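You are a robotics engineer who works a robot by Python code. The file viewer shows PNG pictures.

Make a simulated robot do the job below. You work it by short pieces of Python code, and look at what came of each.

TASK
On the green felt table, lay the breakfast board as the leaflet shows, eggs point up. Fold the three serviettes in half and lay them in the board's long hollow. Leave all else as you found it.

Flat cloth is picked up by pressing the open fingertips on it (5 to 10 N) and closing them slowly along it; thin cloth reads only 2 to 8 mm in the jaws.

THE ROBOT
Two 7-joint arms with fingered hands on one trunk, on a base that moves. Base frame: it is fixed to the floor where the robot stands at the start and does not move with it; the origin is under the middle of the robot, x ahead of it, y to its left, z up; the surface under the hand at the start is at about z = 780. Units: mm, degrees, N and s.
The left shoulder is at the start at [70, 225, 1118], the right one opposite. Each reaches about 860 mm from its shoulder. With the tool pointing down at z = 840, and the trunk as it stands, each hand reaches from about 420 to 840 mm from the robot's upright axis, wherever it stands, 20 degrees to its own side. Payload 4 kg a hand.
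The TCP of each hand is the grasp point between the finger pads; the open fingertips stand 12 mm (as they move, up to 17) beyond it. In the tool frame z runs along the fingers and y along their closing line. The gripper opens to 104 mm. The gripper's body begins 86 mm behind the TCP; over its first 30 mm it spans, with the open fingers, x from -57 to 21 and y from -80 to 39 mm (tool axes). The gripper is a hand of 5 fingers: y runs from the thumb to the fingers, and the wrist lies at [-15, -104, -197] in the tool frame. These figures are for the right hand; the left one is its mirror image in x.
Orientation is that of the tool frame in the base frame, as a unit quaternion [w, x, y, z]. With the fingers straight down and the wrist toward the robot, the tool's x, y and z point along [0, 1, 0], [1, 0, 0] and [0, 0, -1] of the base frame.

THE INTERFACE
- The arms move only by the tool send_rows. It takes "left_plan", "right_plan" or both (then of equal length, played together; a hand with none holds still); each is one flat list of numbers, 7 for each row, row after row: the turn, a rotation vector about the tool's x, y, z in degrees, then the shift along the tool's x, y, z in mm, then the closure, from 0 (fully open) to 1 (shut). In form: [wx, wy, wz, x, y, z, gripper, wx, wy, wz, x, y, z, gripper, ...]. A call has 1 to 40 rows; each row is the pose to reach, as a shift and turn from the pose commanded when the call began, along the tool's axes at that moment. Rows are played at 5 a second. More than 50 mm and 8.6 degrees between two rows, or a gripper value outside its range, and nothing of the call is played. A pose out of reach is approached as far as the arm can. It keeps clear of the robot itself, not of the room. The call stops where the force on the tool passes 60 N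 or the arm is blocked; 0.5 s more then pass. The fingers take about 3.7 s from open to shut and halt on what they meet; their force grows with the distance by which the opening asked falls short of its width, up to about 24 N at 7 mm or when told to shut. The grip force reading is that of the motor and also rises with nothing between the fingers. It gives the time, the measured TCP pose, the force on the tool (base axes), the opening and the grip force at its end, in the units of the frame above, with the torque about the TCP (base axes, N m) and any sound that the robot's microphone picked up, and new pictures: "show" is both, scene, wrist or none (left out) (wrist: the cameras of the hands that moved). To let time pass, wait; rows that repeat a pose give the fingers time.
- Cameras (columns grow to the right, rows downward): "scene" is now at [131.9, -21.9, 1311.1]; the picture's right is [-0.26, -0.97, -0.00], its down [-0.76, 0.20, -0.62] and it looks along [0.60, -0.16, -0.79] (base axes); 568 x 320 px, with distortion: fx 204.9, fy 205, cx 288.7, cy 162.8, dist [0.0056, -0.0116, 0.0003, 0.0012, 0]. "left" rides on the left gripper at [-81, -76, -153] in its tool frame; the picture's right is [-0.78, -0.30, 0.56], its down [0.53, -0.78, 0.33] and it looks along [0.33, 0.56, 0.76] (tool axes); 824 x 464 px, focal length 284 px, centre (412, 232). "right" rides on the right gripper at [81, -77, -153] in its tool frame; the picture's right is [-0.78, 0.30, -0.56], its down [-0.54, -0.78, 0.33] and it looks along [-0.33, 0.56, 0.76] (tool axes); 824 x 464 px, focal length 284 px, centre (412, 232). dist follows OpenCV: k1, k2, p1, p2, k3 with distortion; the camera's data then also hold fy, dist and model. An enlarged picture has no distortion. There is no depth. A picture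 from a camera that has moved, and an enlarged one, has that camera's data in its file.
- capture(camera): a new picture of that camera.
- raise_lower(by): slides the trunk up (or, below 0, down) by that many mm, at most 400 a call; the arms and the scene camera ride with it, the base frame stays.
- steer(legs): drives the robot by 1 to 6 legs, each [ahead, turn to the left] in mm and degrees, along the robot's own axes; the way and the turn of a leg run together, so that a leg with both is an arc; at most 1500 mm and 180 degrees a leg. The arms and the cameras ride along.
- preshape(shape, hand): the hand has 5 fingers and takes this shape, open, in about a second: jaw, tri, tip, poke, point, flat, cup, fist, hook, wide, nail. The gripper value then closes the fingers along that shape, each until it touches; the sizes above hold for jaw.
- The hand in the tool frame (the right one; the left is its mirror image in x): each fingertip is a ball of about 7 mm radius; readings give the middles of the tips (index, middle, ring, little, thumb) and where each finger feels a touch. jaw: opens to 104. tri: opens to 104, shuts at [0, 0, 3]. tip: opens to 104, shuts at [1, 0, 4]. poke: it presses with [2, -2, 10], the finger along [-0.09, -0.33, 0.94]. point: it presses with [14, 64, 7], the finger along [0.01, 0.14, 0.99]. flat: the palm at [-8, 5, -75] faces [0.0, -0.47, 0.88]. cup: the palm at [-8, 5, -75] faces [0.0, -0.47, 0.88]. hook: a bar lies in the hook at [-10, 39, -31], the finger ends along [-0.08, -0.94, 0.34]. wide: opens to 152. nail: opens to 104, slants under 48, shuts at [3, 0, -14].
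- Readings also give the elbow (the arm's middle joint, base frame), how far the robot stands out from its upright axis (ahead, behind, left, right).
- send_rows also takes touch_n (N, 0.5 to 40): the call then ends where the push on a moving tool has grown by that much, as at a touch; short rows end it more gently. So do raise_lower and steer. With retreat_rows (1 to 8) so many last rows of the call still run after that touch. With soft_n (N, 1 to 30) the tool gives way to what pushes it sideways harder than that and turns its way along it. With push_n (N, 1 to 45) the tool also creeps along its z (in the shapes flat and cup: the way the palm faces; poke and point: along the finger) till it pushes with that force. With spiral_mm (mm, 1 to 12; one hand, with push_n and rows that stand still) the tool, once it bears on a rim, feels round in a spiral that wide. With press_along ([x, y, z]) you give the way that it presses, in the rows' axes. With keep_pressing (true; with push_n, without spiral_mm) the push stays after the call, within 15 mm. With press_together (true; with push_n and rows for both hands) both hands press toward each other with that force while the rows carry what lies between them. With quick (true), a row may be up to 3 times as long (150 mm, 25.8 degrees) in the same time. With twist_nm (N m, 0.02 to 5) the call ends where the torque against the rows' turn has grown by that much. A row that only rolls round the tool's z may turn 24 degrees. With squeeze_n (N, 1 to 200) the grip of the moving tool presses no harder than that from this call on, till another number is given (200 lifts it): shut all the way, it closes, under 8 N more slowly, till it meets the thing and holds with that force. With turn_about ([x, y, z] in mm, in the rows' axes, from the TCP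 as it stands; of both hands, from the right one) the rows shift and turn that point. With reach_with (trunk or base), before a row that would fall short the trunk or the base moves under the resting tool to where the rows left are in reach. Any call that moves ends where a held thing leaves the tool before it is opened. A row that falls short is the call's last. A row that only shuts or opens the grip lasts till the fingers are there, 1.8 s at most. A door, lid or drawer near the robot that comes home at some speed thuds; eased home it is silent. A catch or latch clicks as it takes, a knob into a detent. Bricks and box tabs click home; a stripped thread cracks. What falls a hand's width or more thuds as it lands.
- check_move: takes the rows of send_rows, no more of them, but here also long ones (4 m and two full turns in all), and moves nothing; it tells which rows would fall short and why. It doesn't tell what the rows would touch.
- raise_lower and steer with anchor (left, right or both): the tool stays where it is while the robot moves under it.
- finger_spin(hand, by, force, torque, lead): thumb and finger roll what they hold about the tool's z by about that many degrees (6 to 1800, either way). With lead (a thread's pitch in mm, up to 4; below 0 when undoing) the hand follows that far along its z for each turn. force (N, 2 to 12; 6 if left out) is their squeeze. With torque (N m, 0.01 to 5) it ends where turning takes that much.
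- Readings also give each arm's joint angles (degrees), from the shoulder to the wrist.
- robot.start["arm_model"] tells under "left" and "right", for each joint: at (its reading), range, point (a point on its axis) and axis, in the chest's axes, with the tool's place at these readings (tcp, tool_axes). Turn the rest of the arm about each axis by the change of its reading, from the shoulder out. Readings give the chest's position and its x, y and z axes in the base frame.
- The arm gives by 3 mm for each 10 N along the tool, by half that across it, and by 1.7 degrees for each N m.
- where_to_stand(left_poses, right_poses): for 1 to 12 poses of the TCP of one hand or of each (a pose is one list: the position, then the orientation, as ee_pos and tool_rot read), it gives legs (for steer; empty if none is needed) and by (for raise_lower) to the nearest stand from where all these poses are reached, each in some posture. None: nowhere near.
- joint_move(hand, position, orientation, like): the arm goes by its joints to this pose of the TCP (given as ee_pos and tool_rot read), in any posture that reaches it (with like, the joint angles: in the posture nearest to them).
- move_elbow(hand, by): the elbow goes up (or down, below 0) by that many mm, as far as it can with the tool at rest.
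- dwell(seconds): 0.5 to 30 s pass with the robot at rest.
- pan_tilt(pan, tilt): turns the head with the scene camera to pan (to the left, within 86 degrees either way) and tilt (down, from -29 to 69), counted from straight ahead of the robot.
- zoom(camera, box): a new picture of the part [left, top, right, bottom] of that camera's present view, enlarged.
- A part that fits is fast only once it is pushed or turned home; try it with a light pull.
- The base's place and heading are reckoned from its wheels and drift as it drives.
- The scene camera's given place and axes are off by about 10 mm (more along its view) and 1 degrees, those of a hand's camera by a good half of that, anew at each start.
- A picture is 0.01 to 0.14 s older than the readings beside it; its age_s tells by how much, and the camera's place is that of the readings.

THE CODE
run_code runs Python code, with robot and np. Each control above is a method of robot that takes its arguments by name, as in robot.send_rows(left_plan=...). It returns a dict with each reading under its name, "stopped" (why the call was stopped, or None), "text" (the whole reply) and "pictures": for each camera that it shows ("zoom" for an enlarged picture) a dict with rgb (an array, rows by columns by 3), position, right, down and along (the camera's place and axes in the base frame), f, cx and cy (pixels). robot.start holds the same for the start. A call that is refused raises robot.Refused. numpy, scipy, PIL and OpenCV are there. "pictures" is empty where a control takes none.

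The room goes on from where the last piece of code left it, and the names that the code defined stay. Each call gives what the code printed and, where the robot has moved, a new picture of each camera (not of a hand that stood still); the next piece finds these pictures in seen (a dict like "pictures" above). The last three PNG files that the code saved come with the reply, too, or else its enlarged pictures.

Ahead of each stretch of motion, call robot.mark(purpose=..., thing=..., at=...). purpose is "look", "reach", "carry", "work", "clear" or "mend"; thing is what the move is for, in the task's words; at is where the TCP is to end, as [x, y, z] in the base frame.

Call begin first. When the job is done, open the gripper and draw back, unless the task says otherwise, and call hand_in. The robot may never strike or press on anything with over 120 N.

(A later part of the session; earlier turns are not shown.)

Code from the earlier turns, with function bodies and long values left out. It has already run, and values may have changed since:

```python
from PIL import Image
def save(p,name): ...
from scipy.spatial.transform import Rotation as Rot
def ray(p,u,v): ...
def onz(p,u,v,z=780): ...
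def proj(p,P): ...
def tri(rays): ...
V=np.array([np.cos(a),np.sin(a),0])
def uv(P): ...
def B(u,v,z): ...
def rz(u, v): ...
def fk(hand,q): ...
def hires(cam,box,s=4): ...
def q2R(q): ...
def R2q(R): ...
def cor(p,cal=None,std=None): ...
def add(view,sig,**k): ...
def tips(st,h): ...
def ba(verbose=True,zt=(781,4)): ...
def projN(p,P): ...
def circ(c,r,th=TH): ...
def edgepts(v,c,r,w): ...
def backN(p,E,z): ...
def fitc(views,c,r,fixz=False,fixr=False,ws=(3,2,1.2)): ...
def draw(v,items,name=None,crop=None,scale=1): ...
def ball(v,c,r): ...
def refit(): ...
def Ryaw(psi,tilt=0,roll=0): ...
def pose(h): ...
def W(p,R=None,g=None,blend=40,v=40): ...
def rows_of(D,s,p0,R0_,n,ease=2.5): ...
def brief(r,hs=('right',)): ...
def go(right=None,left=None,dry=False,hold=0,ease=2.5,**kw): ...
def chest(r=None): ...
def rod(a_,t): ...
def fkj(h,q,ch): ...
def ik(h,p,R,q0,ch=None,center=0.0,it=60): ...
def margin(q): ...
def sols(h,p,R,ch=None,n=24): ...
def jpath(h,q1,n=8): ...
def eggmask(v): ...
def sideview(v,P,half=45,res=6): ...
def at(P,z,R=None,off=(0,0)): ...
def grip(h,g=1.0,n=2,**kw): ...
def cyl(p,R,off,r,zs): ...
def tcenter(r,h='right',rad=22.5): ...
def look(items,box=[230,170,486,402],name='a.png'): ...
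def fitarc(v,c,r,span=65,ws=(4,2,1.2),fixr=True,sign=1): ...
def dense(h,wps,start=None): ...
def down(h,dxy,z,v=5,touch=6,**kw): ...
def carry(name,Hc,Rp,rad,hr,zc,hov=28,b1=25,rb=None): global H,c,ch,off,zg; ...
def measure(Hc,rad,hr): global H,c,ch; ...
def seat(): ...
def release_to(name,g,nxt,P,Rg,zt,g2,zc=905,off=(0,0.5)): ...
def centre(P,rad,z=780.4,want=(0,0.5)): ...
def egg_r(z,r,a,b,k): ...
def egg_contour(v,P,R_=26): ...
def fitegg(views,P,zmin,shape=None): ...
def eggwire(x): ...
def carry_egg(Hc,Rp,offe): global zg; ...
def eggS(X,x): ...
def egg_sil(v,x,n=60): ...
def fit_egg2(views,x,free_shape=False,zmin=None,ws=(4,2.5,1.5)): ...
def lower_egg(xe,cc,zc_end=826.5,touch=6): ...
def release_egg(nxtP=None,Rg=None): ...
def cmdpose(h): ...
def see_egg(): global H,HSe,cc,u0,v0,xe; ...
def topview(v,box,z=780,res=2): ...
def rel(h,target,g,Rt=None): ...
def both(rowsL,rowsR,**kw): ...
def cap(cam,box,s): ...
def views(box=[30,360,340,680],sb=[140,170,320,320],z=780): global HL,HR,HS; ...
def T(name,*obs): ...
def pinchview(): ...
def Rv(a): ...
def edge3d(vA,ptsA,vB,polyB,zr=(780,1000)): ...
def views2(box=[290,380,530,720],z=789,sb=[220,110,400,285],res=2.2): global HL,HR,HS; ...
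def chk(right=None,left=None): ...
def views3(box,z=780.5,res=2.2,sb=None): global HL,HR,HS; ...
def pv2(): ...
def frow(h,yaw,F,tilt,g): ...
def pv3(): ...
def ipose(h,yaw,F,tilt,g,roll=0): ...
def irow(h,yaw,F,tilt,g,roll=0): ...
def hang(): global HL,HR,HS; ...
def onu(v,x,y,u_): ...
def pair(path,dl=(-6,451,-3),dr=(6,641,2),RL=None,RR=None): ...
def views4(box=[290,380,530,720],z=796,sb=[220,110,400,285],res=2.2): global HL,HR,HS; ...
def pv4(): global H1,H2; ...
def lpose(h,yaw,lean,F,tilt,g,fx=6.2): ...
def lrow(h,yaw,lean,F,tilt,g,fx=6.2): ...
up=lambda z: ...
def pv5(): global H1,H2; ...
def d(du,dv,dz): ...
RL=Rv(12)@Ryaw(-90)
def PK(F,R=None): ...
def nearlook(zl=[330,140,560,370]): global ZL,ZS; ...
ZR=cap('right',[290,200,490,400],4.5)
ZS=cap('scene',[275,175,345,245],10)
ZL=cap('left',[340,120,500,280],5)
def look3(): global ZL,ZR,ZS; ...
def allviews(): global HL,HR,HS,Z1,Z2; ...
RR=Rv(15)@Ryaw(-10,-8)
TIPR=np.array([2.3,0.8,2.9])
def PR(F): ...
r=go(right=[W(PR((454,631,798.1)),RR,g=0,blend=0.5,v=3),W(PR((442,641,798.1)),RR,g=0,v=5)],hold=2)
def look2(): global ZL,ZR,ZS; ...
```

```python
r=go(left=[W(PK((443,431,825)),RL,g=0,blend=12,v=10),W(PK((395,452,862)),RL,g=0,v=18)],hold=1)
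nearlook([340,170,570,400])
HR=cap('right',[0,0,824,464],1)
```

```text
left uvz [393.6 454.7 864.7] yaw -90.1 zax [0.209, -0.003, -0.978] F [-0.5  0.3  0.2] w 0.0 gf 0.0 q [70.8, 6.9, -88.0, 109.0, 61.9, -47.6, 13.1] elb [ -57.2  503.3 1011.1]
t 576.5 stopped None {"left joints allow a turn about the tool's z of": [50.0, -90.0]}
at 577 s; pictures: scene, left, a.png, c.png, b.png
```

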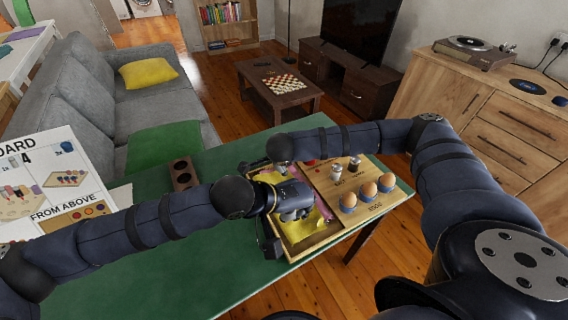

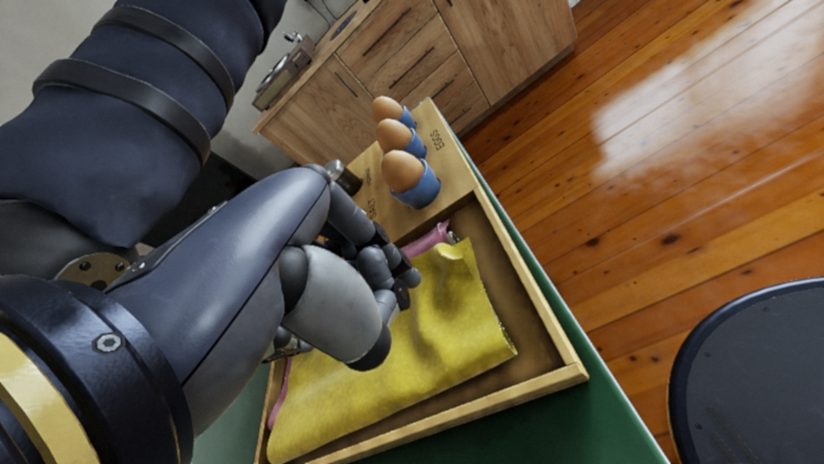

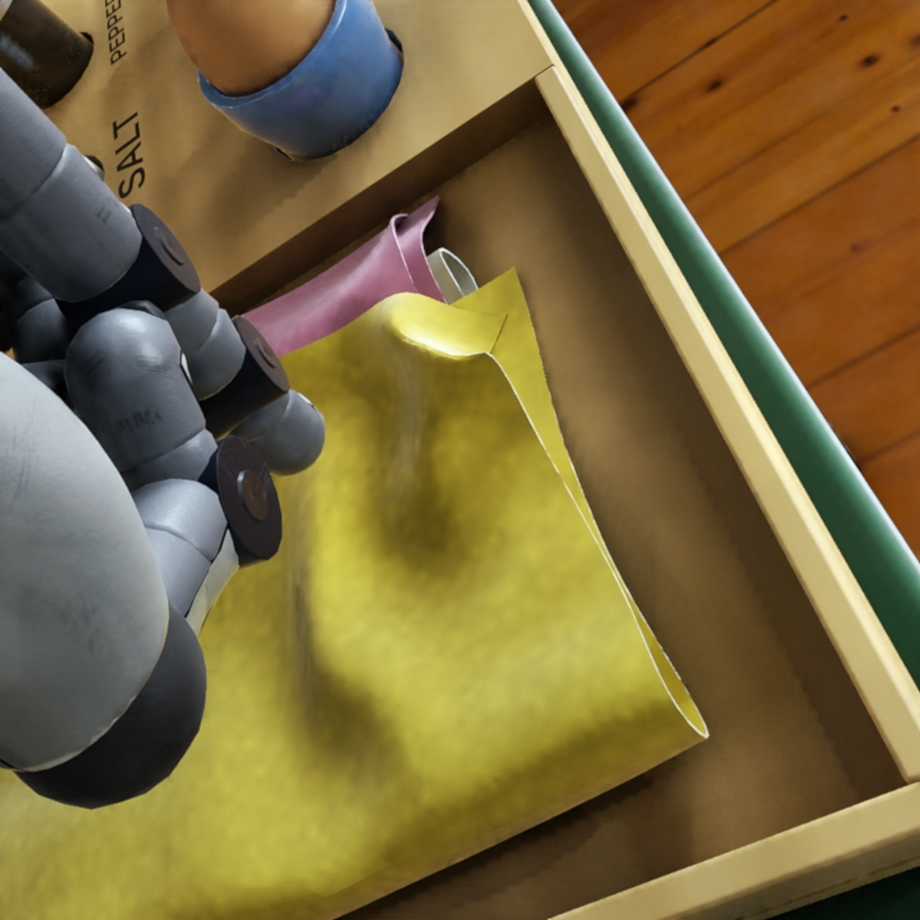

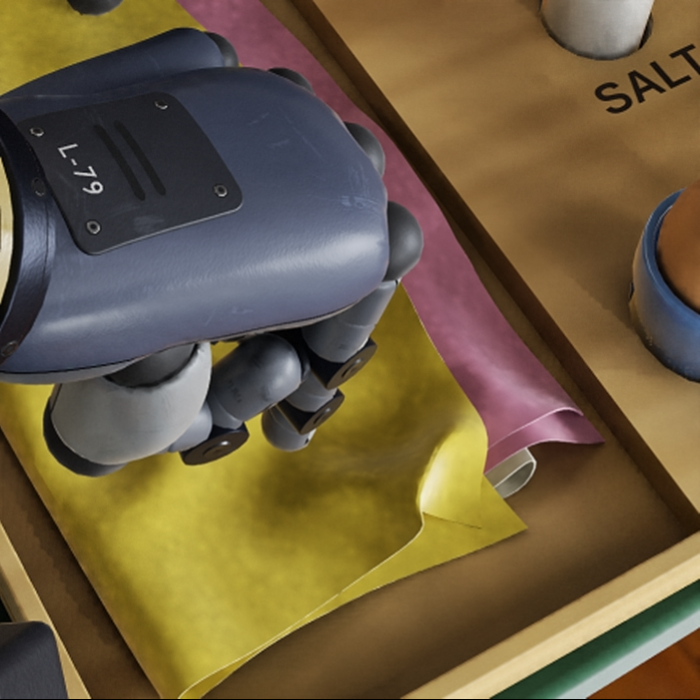

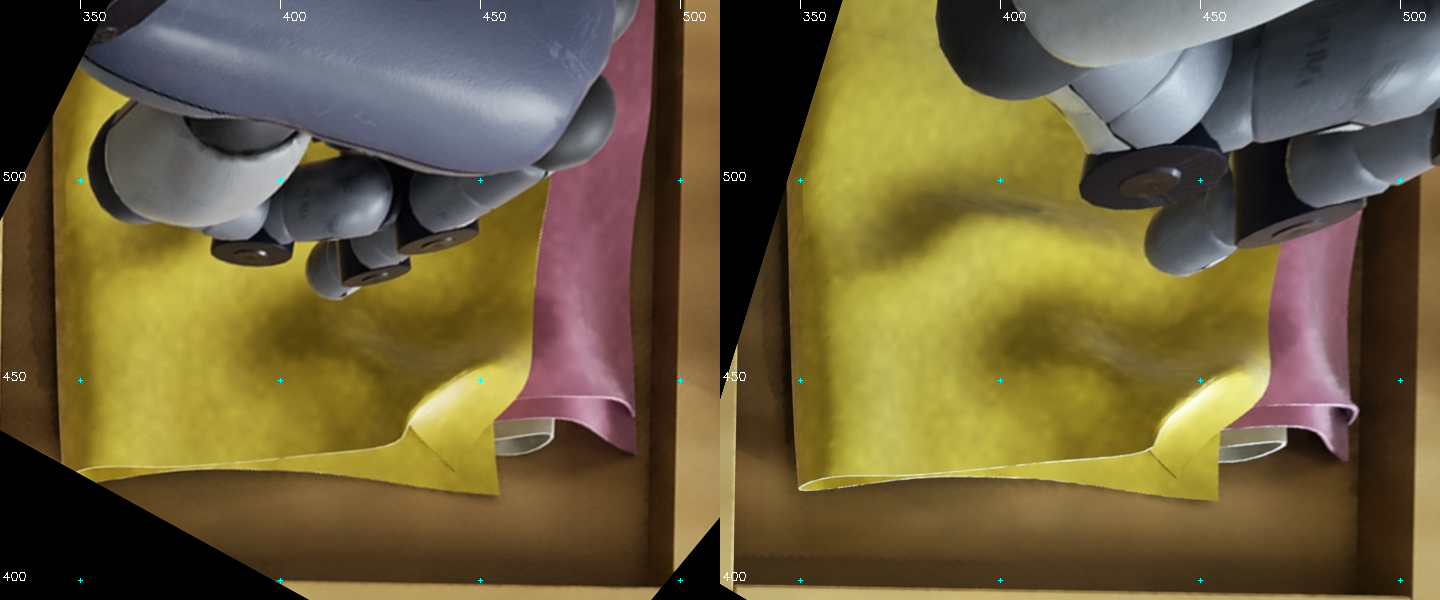

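```python
robot.mark(purpose="mend",thing="yellow serviette's lower far corner",at=[float(x) for x in B(466,575,800)])
r=go(right=[W(PR((444,628,798.1)),RR,g=0,blend=0.5,v=4),W(PR((445,627,815)),RR,g=0,blend=6,v=9),W(PR((465,572,822)),RR,g=0,v=18)],hold=1)
ZR=cap('right',[230,60,500,400],3); ZS=cap('scene',[240,140,350,240],8)
save(ZR,'a.png'); Image.fromarray(np.hstack([topview(v,[320,540,520,715],z=798,res=4) for v in (ZS,ZR)])).save('b.png')
def Ru(a): return Rot.from_rotvec(np.radians(a)*np.cross([0,0,-1.],V)).as_matrix()  # a>0: fingers point away (+v)
for a,yw in ((0,-90),(-10,-90),(-15,-90),(0,-80)):
    R_=Ru(a)@Rv(12)@Ryaw(yw); print(a,yw)
    chk(left=[W(PK((330,470,900)),RL,blend=30),W(PK((240,560,900)),blend=40),W(PK((300,680,880),R_),R_,blend=40),W(PK((434,664,830),R_),blend=10),W(PK((434,664,798),R_),blend=1),W(PK((452,664,798),R_))])
```

```text
right uvz [466.6 571.  825. ] yaw -11.6 zax [0.233, -0.139, -0.962] F [-0.3  0.4 -1.2] w 0.0 gf 0.1 q [69.5, 61.8, -86.2, 130.0, 39.7, -93.1, 76.2] elb [ 696.3  368.8 1059. ]
t 579.2 stopped None {"right joints allow a turn about the tool's z of": [10.0, -240.0]}
0 -90
16 every row is in reach
-10 -90
16 left hand would fall short: row 15, 16 (row 15: the arm would meet the robot's body; short by 4.0 mm and 0.0 degrees; the last pose is in reach with the trunk moved by -50.0 mm; with reach_with the robot looks for a place from which the rows are in reach)
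-15 -90
16 left hand would fall short: row 14, 15, 16 (row 14: the arm would meet the robot's body; short by 9.0 mm and 0.0 degrees; the last pose is in reach with the trunk moved by -150.0 mm; with reach_with the robot looks for a place from which the rows are in reach)
0 -80
16 every row is in reach
at 579 s; pictures: scene, right, a.png, b.png
```

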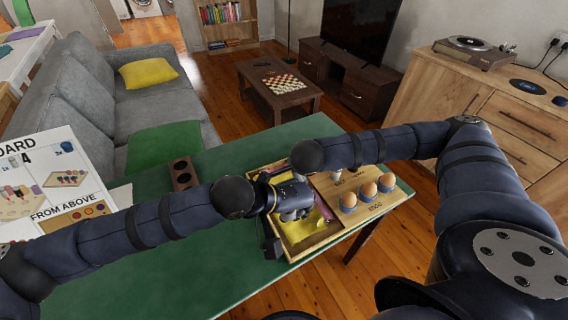

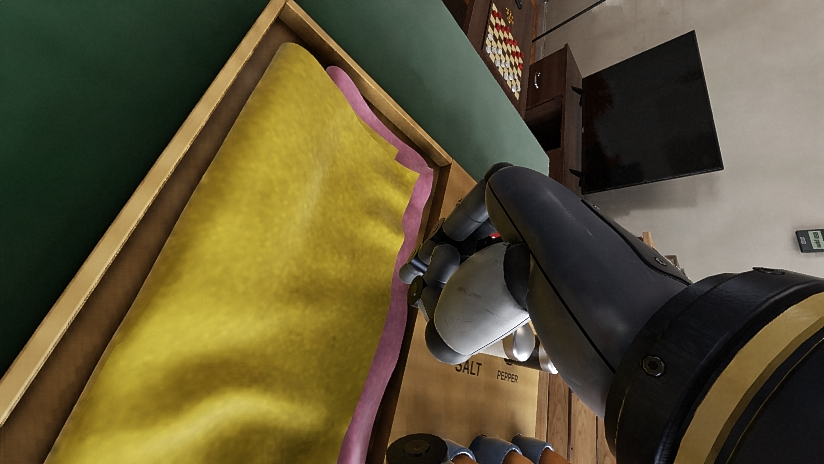

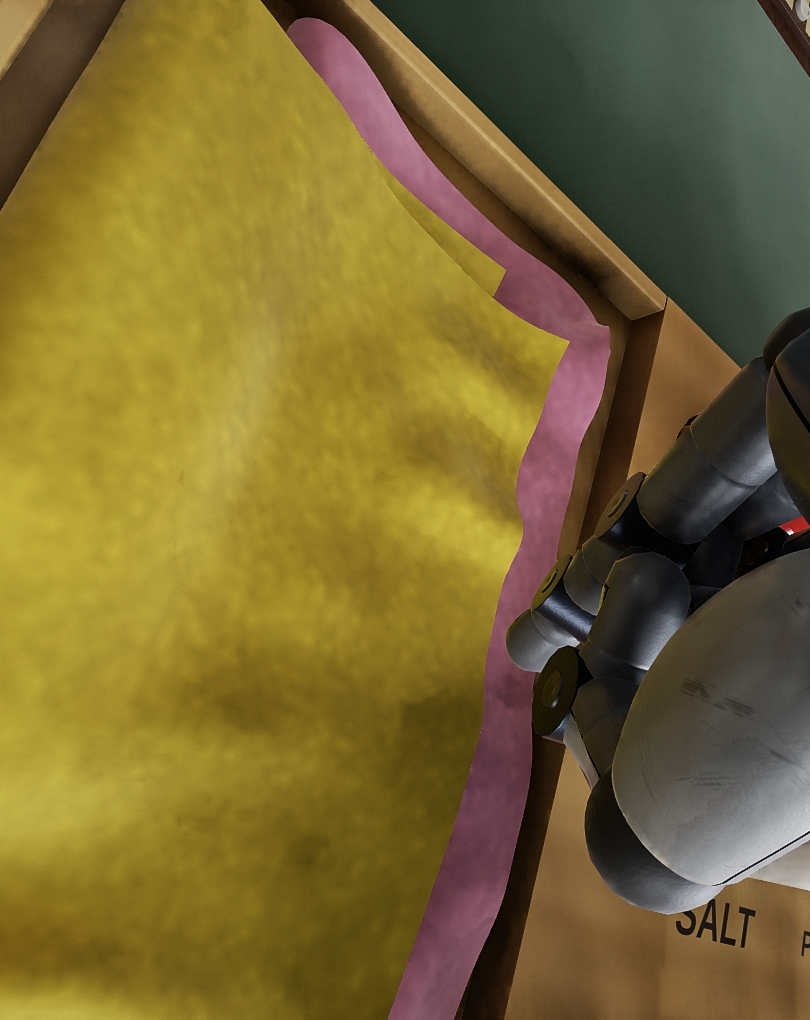

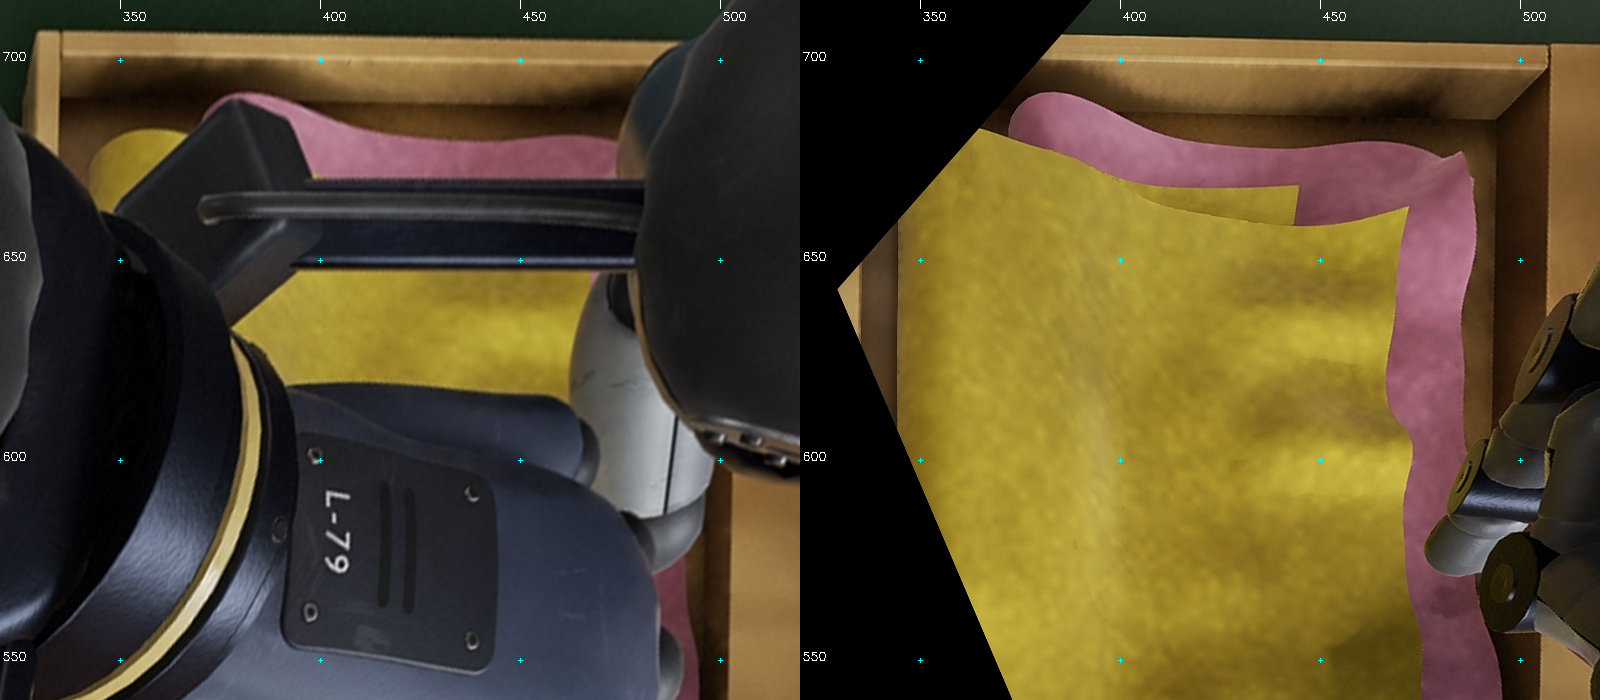

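```python
RR2=Rv(15)@Ryaw(8,0)
def PR(F,R=None):
    R=RR2 if R is None else R
    return B(*F)-R@TIPR
pr,Rr=pose('right'); print('right cam now',uv(pr+Rr@np.array([81,-77,-153.])),'then',uv(PR((466,574,798))+RR2@np.array([81,-77,-153.])))
print('left cam then',uv(PK((452,664,797))+RL@np.array([-81,-76,-153.])))
wl=[W(PK((245,445,880)),RL,g=0,blend=45,v=40),W(PK((235,690,880)),RL,g=0,blend=60,v=45),W(PK((410,680,850)),RL,g=0,blend=30,v=40),W(PK((435,665,815)),RL,g=0,v=16)]
wr=[W(PR((465,572,822),RR),RR,g=0,blend=0,v=1),W(PR((466,574,812)),RR2,g=0,v=3)]
c=chk(left=wl)
r=go(left=wl,hold=1)
for h in ('left','right'): print(uv(tips(r,h)[0]),r[h+'_fingertips'][0])
def look2():
    global ZR,ZL,ZS
    ZR=cap('right',[230,20,500,330],3); ZL=cap('left',[340,200,520,400],5); ZS=cap('scene',[240,140,350,240],8)
    save(ZR,'a.png'); save(ZL,'c.png'); Image.fromarray(np.hstack([topview(v,[330,560,510,715],z=798,res=4) for v in (ZL,ZR)])).save('b.png')
look2()
```

```text
right cam now [338.4 531.  958.7] then [360.8 486.  931.2]
left cam then [344.7 585.5 933.5]
18 every row is in reach
left uvz [434.3 668.1 817.2] yaw -90.1 zax [0.209, -0.001, -0.978] F [ 0.8  1.  -0.1] w 0.0 gf 0.1 q [72.7, -10.6, -85.1, 47.4, 106.7, -46.1, -48.8] elb [  43.   500.1 1025. ]
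t 583.1 stopped None {"left joints allow a turn about the tool's z of": [10.0, -20.0]}
[435.2 666.1 814.2] [-2.0, 0.3, 3.1]
[464.6 570.8 822.1] [2.4, 0.0, 2.7]
at 583 s; pictures: scene, left, a.png, c.png, b.png
```

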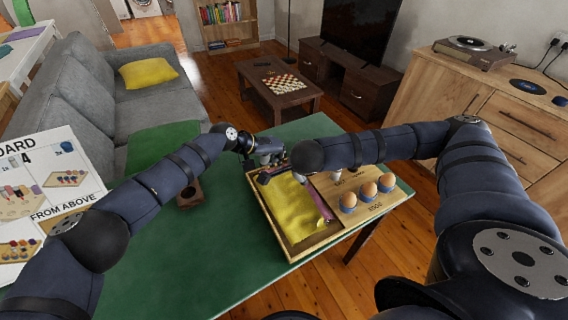

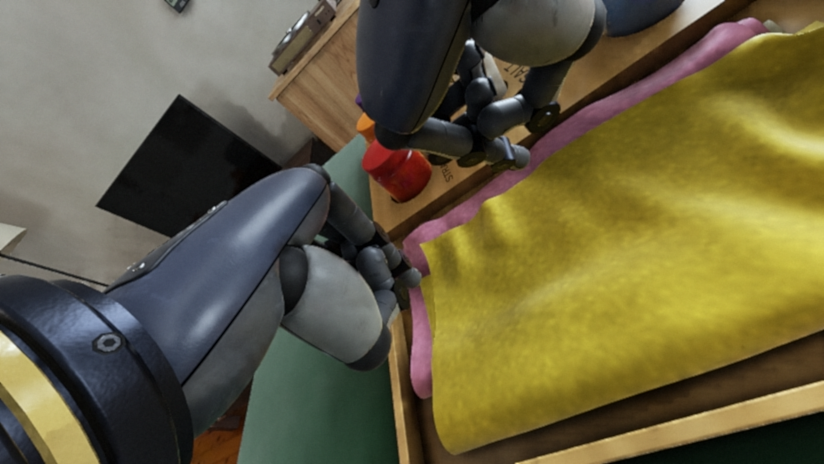

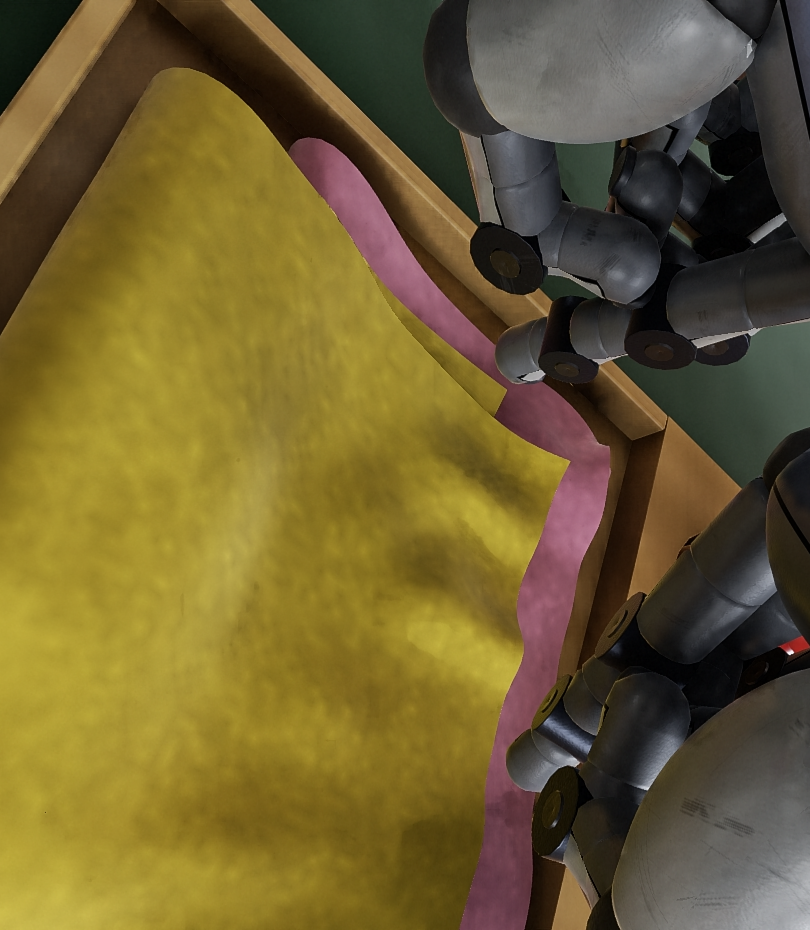

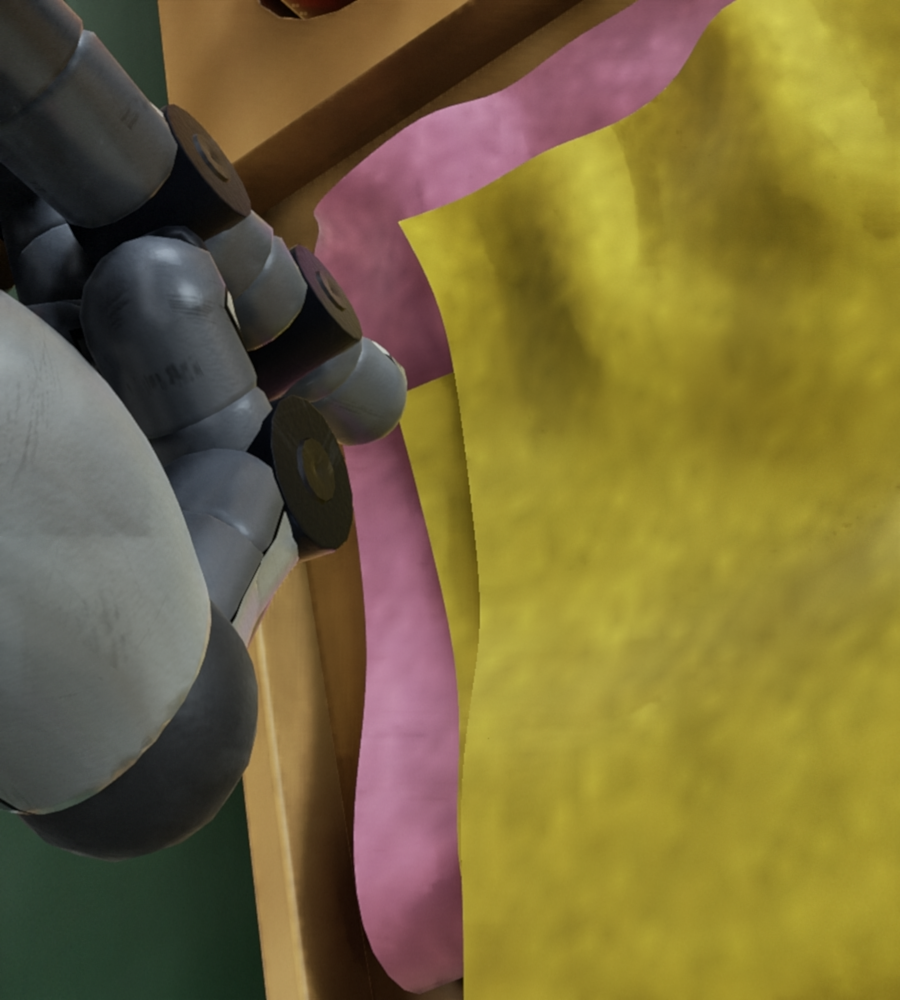

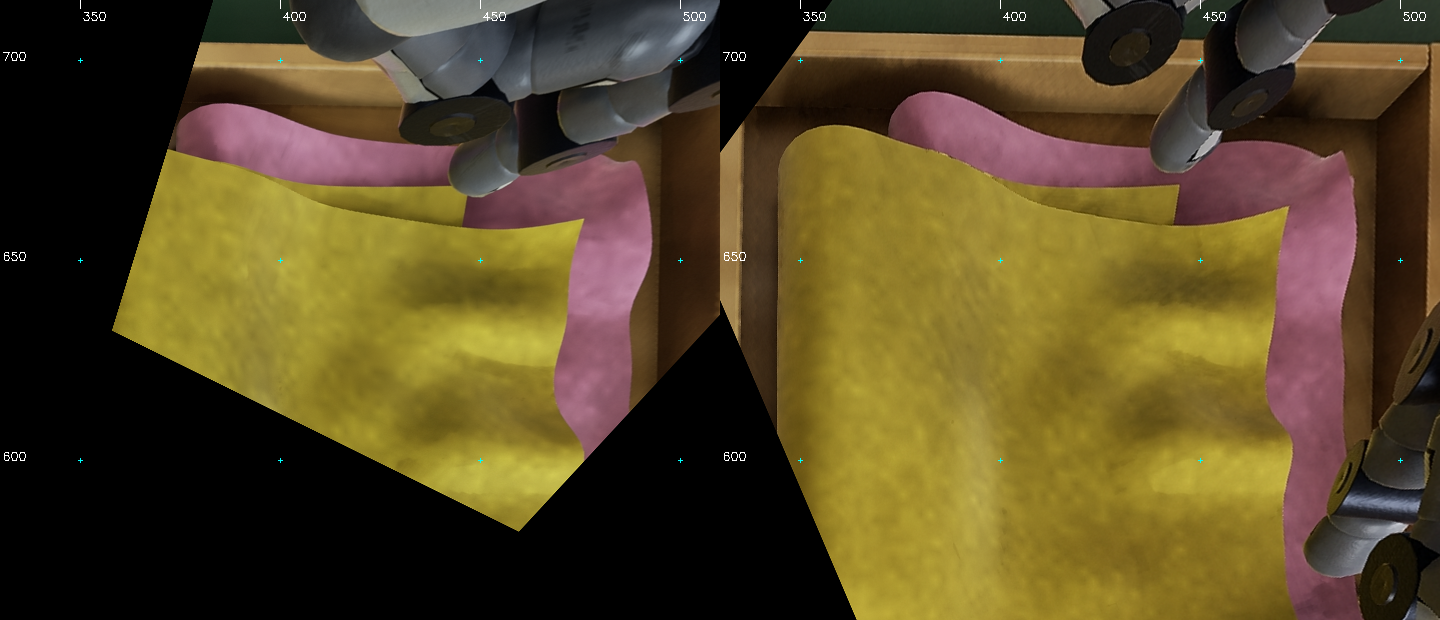

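```python
r=go(right=[W(PR((466,574,812)),RR2,g=0,blend=3,v=4),W(PR((466,574,797.6)),RR2,g=0,v=5)],
     left=[W(PK((436,665,812)),RL,g=0,blend=0.5,v=0.6),W(PK((437,665,797.2)),RL,g=0,v=4)],hold=3)
for h in ('left','right'): print(uv(tips(r,h)[0]),r[h+'_fingertips'][0])
r=go(left=[W(PK((449,664.5,797.2)),RL,g=0,v=4)],hold=2)
for h in ('left','right'): print(uv(tips(r,h)[0]),r[h+'_fingertips'][0])
look2()
```

```text
right uvz [467.2 573.5 801.1] yaw 7.9 zax [0.261, -0.001, -0.965] F [0.5 0.3 0.3] w 0.0 gf 0.0 q [67.2, 68.4, -91.2, 131.8, 30.4, -74.5, 62.4] elb [ 714.8  334.4 1065. ]
left uvz [435.9 667.1 800.5] yaw -90.1 zax [0.209, -0.003, -0.978] F [0.9 0.5 1.5] w 0.0 gf 0.0 q [70.7, -11.6, -84.8, 45.2, 106.5, -45.6, -51.0] elb [  48.4  495.4 1016. ]
t 586.0 stopped None {'left_mean force': [0.04, -1.07, 1.31], 'right_mean force': [0.06, -0.9, 0.6], "left joints allow a turn about the tool's z of": [10.0, -10.0], "right joints allow a turn about the tool's z of": [100.0, -170.0]}
[436.8 665.1 797.5] [-2.0, 0.3, 3.1]
[464.9 572.5 796.5] [3.5, -0.5, 3.8]
left uvz [447.8 666.9 800.5] yaw -90.1 zax [0.209, -0.003, -0.978] F [ 0.1 -0.4  1.2] w 0.0 gf 0.1 q [70.6, -14.4, -84.1, 41.5, 106.6, -46.1, -52.3] elb [  64.   491.3 1017. ]
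t 587.9 stopped None {'left_mean force': [-0.46, 0.12, 1.29], 'right_mean force': [-0.08, -0.6, 0.47], "left joints allow a turn about the tool's z of": [10.0, -10.0]}
[449.2 665.  798.1] [-1.9, 0.8, 2.6]
[466.3 572.5 797.5] [1.8, -0.7, 3.3]
at 588 s; pictures: scene, right, left, a.png, c.png, b.png
```

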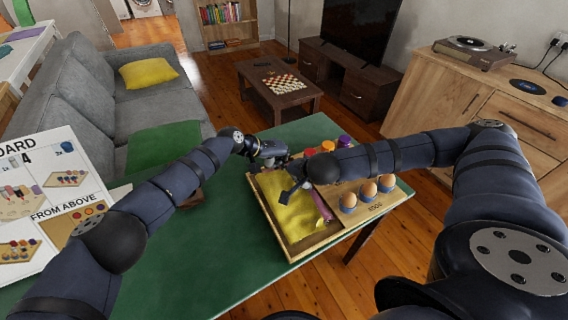

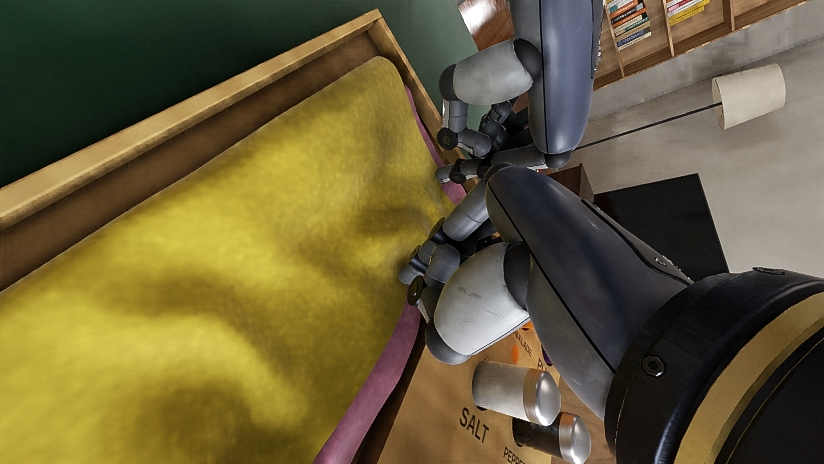

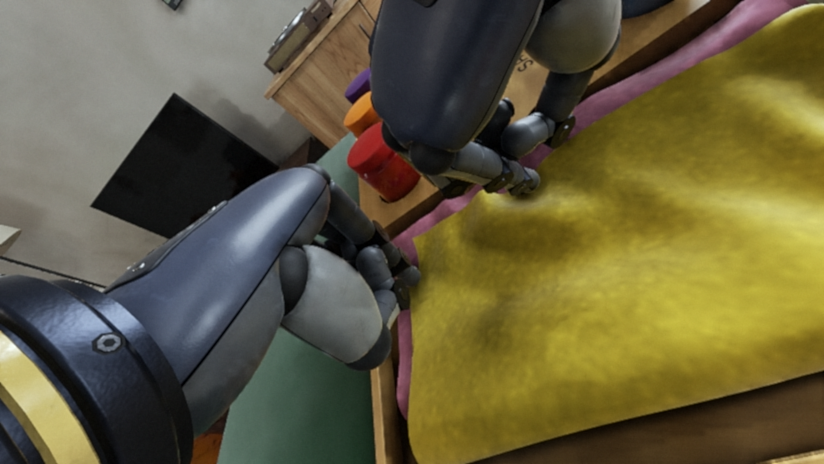

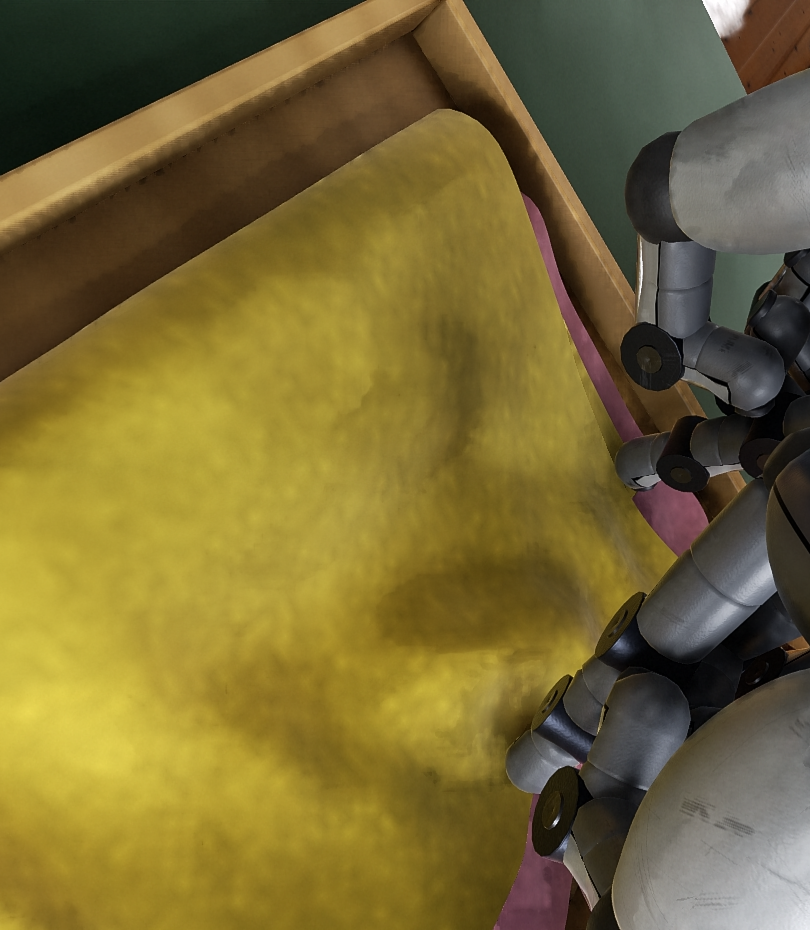

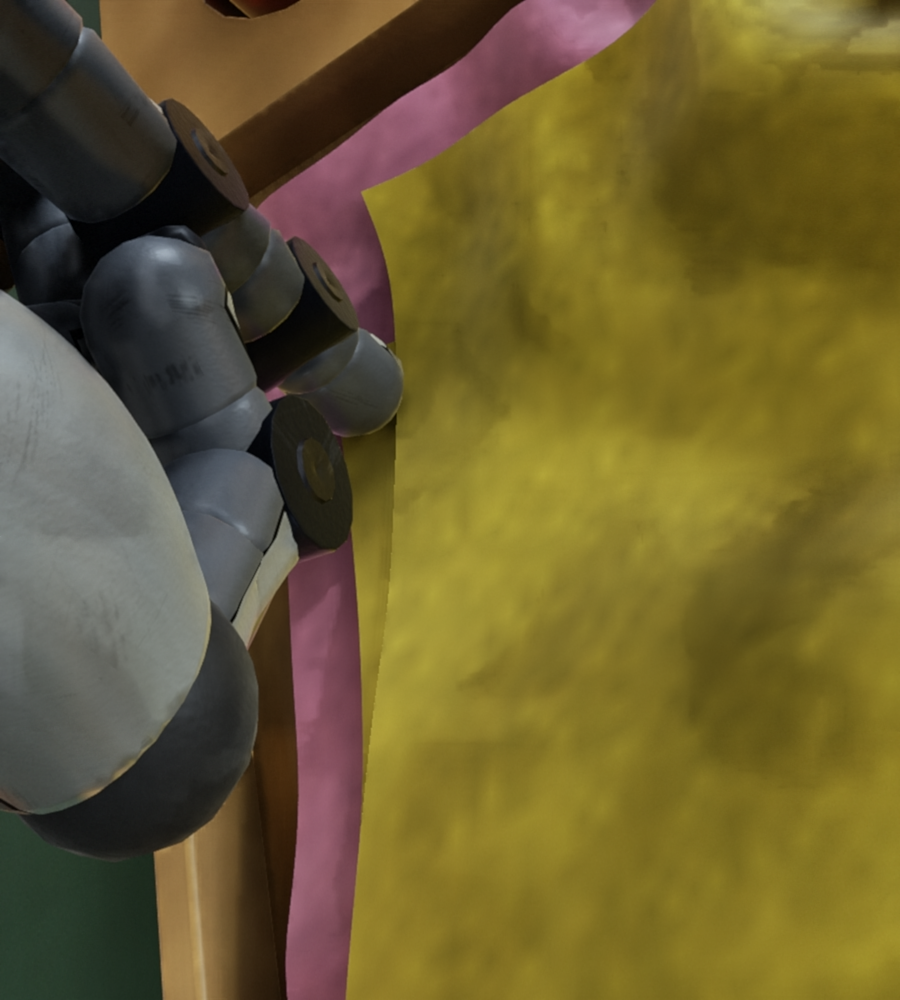

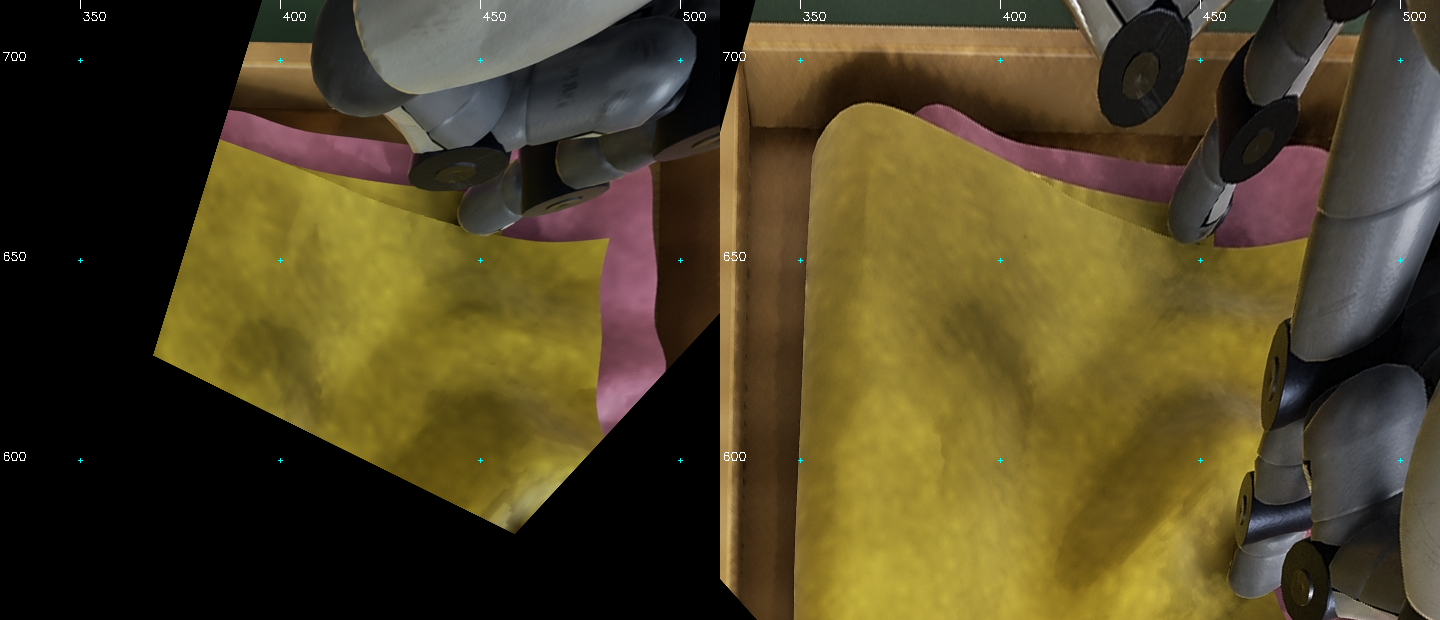

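```python
r=go(right=[W(PR((464,575,797.9)),RR2,g=0,blend=0.5,v=3),W(PR((449,583,798.1)),RR2,g=0,v=4)],hold=2)
for h in ('left','right'): print(uv(tips(r,h)[0]),r[h+'_fingertips'][0])
def look2():
    global ZR,ZL,ZS
    ZR=cap('right',[0,0,824,464],1.5); ZL=cap('left',[330,0,824,464],2); ZS=cap('scene',[240,140,350,260],7)
    save(ZS,'a.png'); save(ZL,'c.png'); Image.fromarray(np.hstack([topview(v,[320,395,515,715],z=798,res=2.6) for v in (ZS,ZL,ZR)])).save('b.png')
look2()
```

```text
right uvz [450.7 581.6 801.2] yaw 7.9 zax [0.261, -0.001, -0.965] F [ 1.7 -0.5  0.9] w 0.0 gf 0.1 q [67.3, 64.6, -90.6, 130.5, 30.7, -76.8, 63.3] elb [ 704.8  352.4 1058. ]
t 590.4 stopped None {'left_mean force': [-0.57, -0.22, 1.19], 'right_mean force': [-0.89, -1.57, 0.6], "right joints allow a turn about the tool's z of": [100.0, -150.0]}
[449.2 665.  798. ] [-1.9, 0.8, 2.6]
[448.9 582.7 797.3] [2.6, 1.5, 3.3]
at 590 s; pictures: scene, right, a.png, c.png, b.png
```

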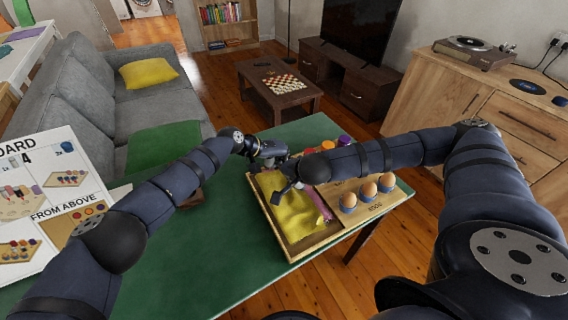

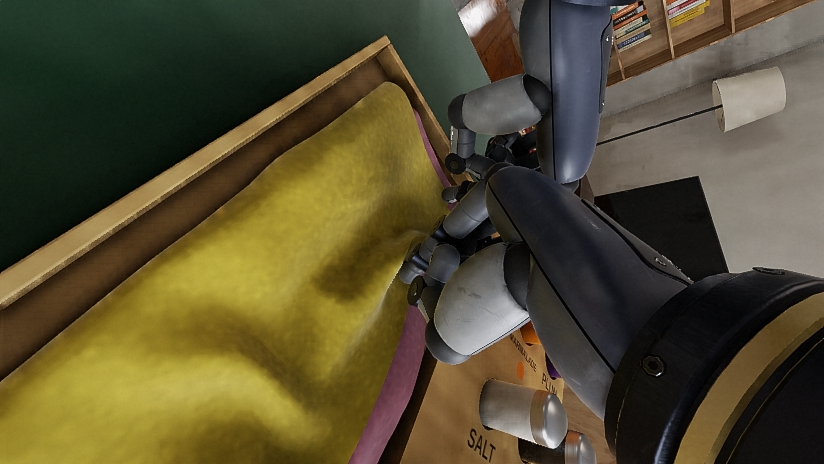

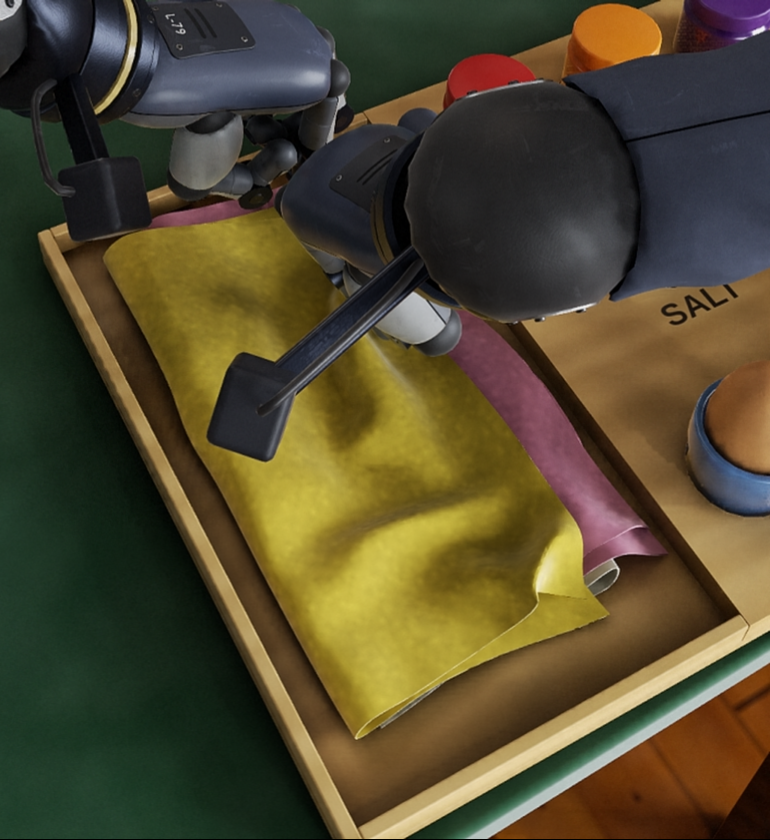

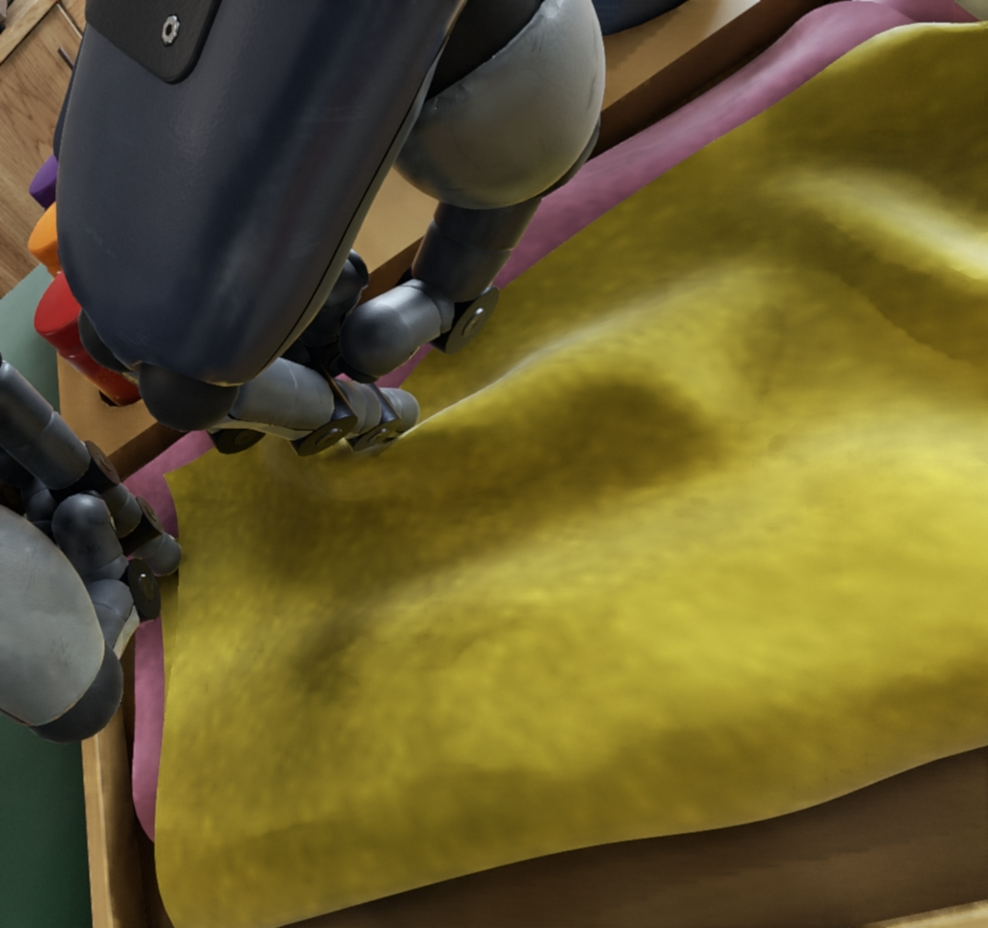

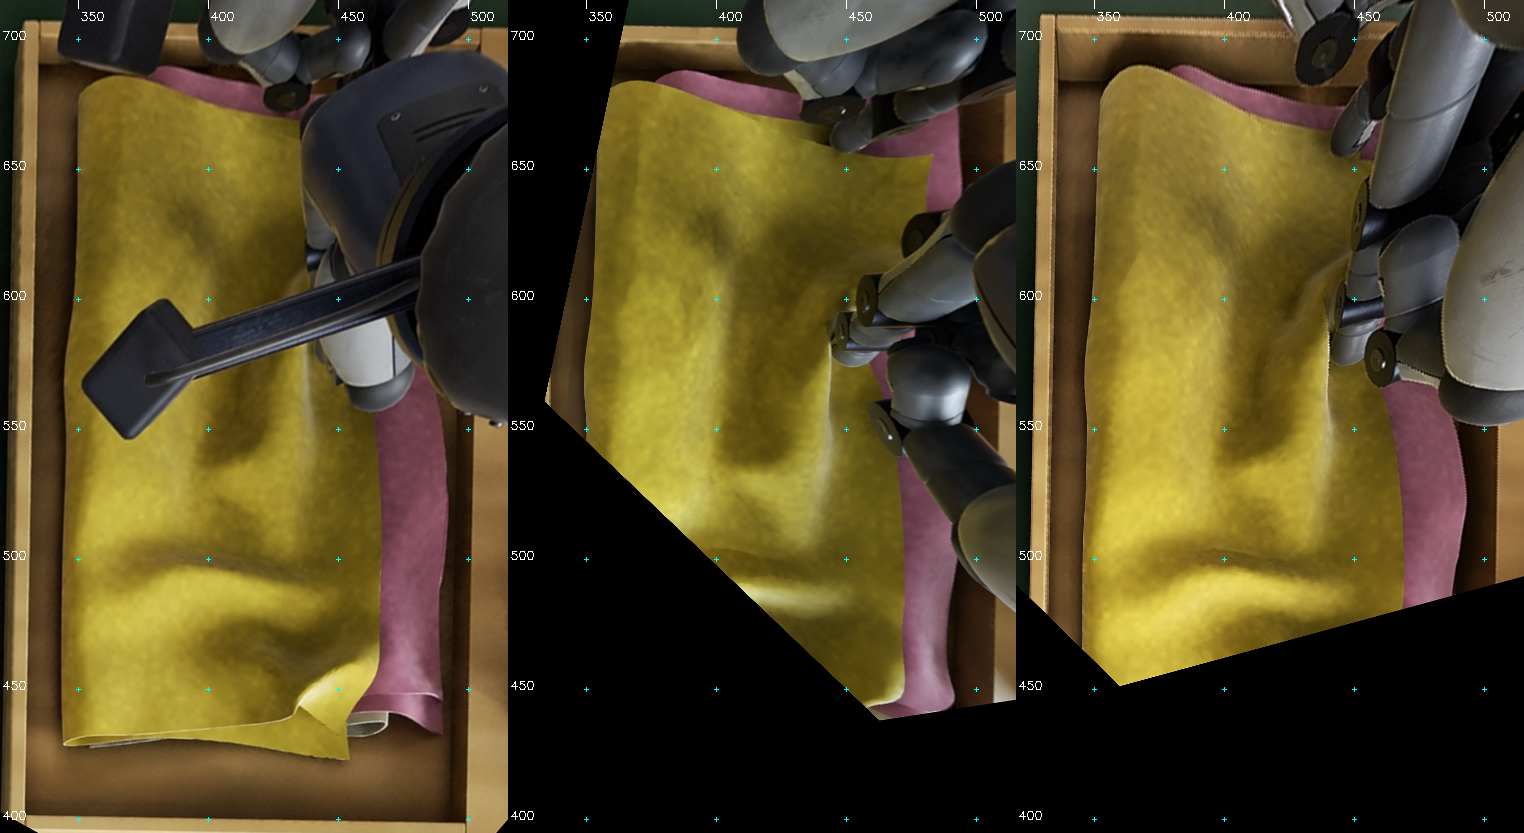

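```python
robot.mark(purpose="mend",thing="yellow serviette (smooth the top layer toward the fold)",at=[float(x) for x in PK((378,658,797.6))])
wr=[W(PR((451,580,835)),RR2,g=0,blend=20,v=14),W(PR((485,540,905)),RR2,g=0,blend=30,v=28),W(PR((510,515,940)),Rv(8)@Ryaw(8,-10),g=0,v=25)]
wl=[W(PK((455,666,797.2)),RL,g=0,v=2)]
r=go(right=wr,left=wl)
r=go(left=[W(PK((454,666,822)),RL,g=0,blend=12,v=10),W(PK((403,650,826)),RL,g=0,v=18)],hold=1)
for h in ('left','right'): print(uv(tips(r,h)[0]),r[h+'_fingertips'][0])
def look2():
    global ZR,ZL,ZS
    ZR=cap('right',[100,0,600,464],2); ZL=cap('left',[330,0,824,464],2); ZS=cap('scene',[240,140,350,260],7)
    save(ZS,'a.png'); save(ZL,'c.png'); Image.fromarray(np.hstack([topview(v,[320,395,515,715],z=798,res=2.6) for v in (ZS,ZL,ZR)])).save('b.png')
look2()
```

```text
right uvz [511.4 514.1 943. ] yaw 6.5 zax [0.16, -0.167, -0.973] F [ 0.6  1.3 -0.7] w 0.0 gf 0.0 q [82.8, 85.4, -73.6, 138.5, 72.5, -83.6, 44.6] elb [ 744.1  252.2 1119. ]
left uvz [453.2 668.4 800.4] yaw -90.1 zax [0.209, -0.003, -0.978] F [ 0.2 -0.7  2.1] w 0.0 gf 0.1 q [70.5, -15.9, -83.6, 39.0, 106.8, -46.5, -53.4] elb [  71.8  489.3 1018. ]
t 593.2 stopped None {"left joints allow a turn about the tool's z of": [0.0, -10.0], "right joints allow a turn about the tool's z of": [120.0, -220.0]}
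left uvz [402.2 652.7 828.8] yaw -90.1 zax [0.209, -0.001, -0.978] F [1.  1.3 0.7] w 0.0 gf 0.0 q [74.2, -1.9, -87.2, 61.7, 104.5, -43.9, -41.3] elb [  -7.1  509.5 1030. ]
t 595.4 stopped None {"left joints allow a turn about the tool's z of": [30.0, -10.0]}
[403.4 650.2 826.1] [-2.5, 0.6, 2.9]
[509.4 514.3 939.5] [2.5, 1.0, 3.0]
at 595 s; pictures: scene, right, left, a.png, c.png, b.png
```

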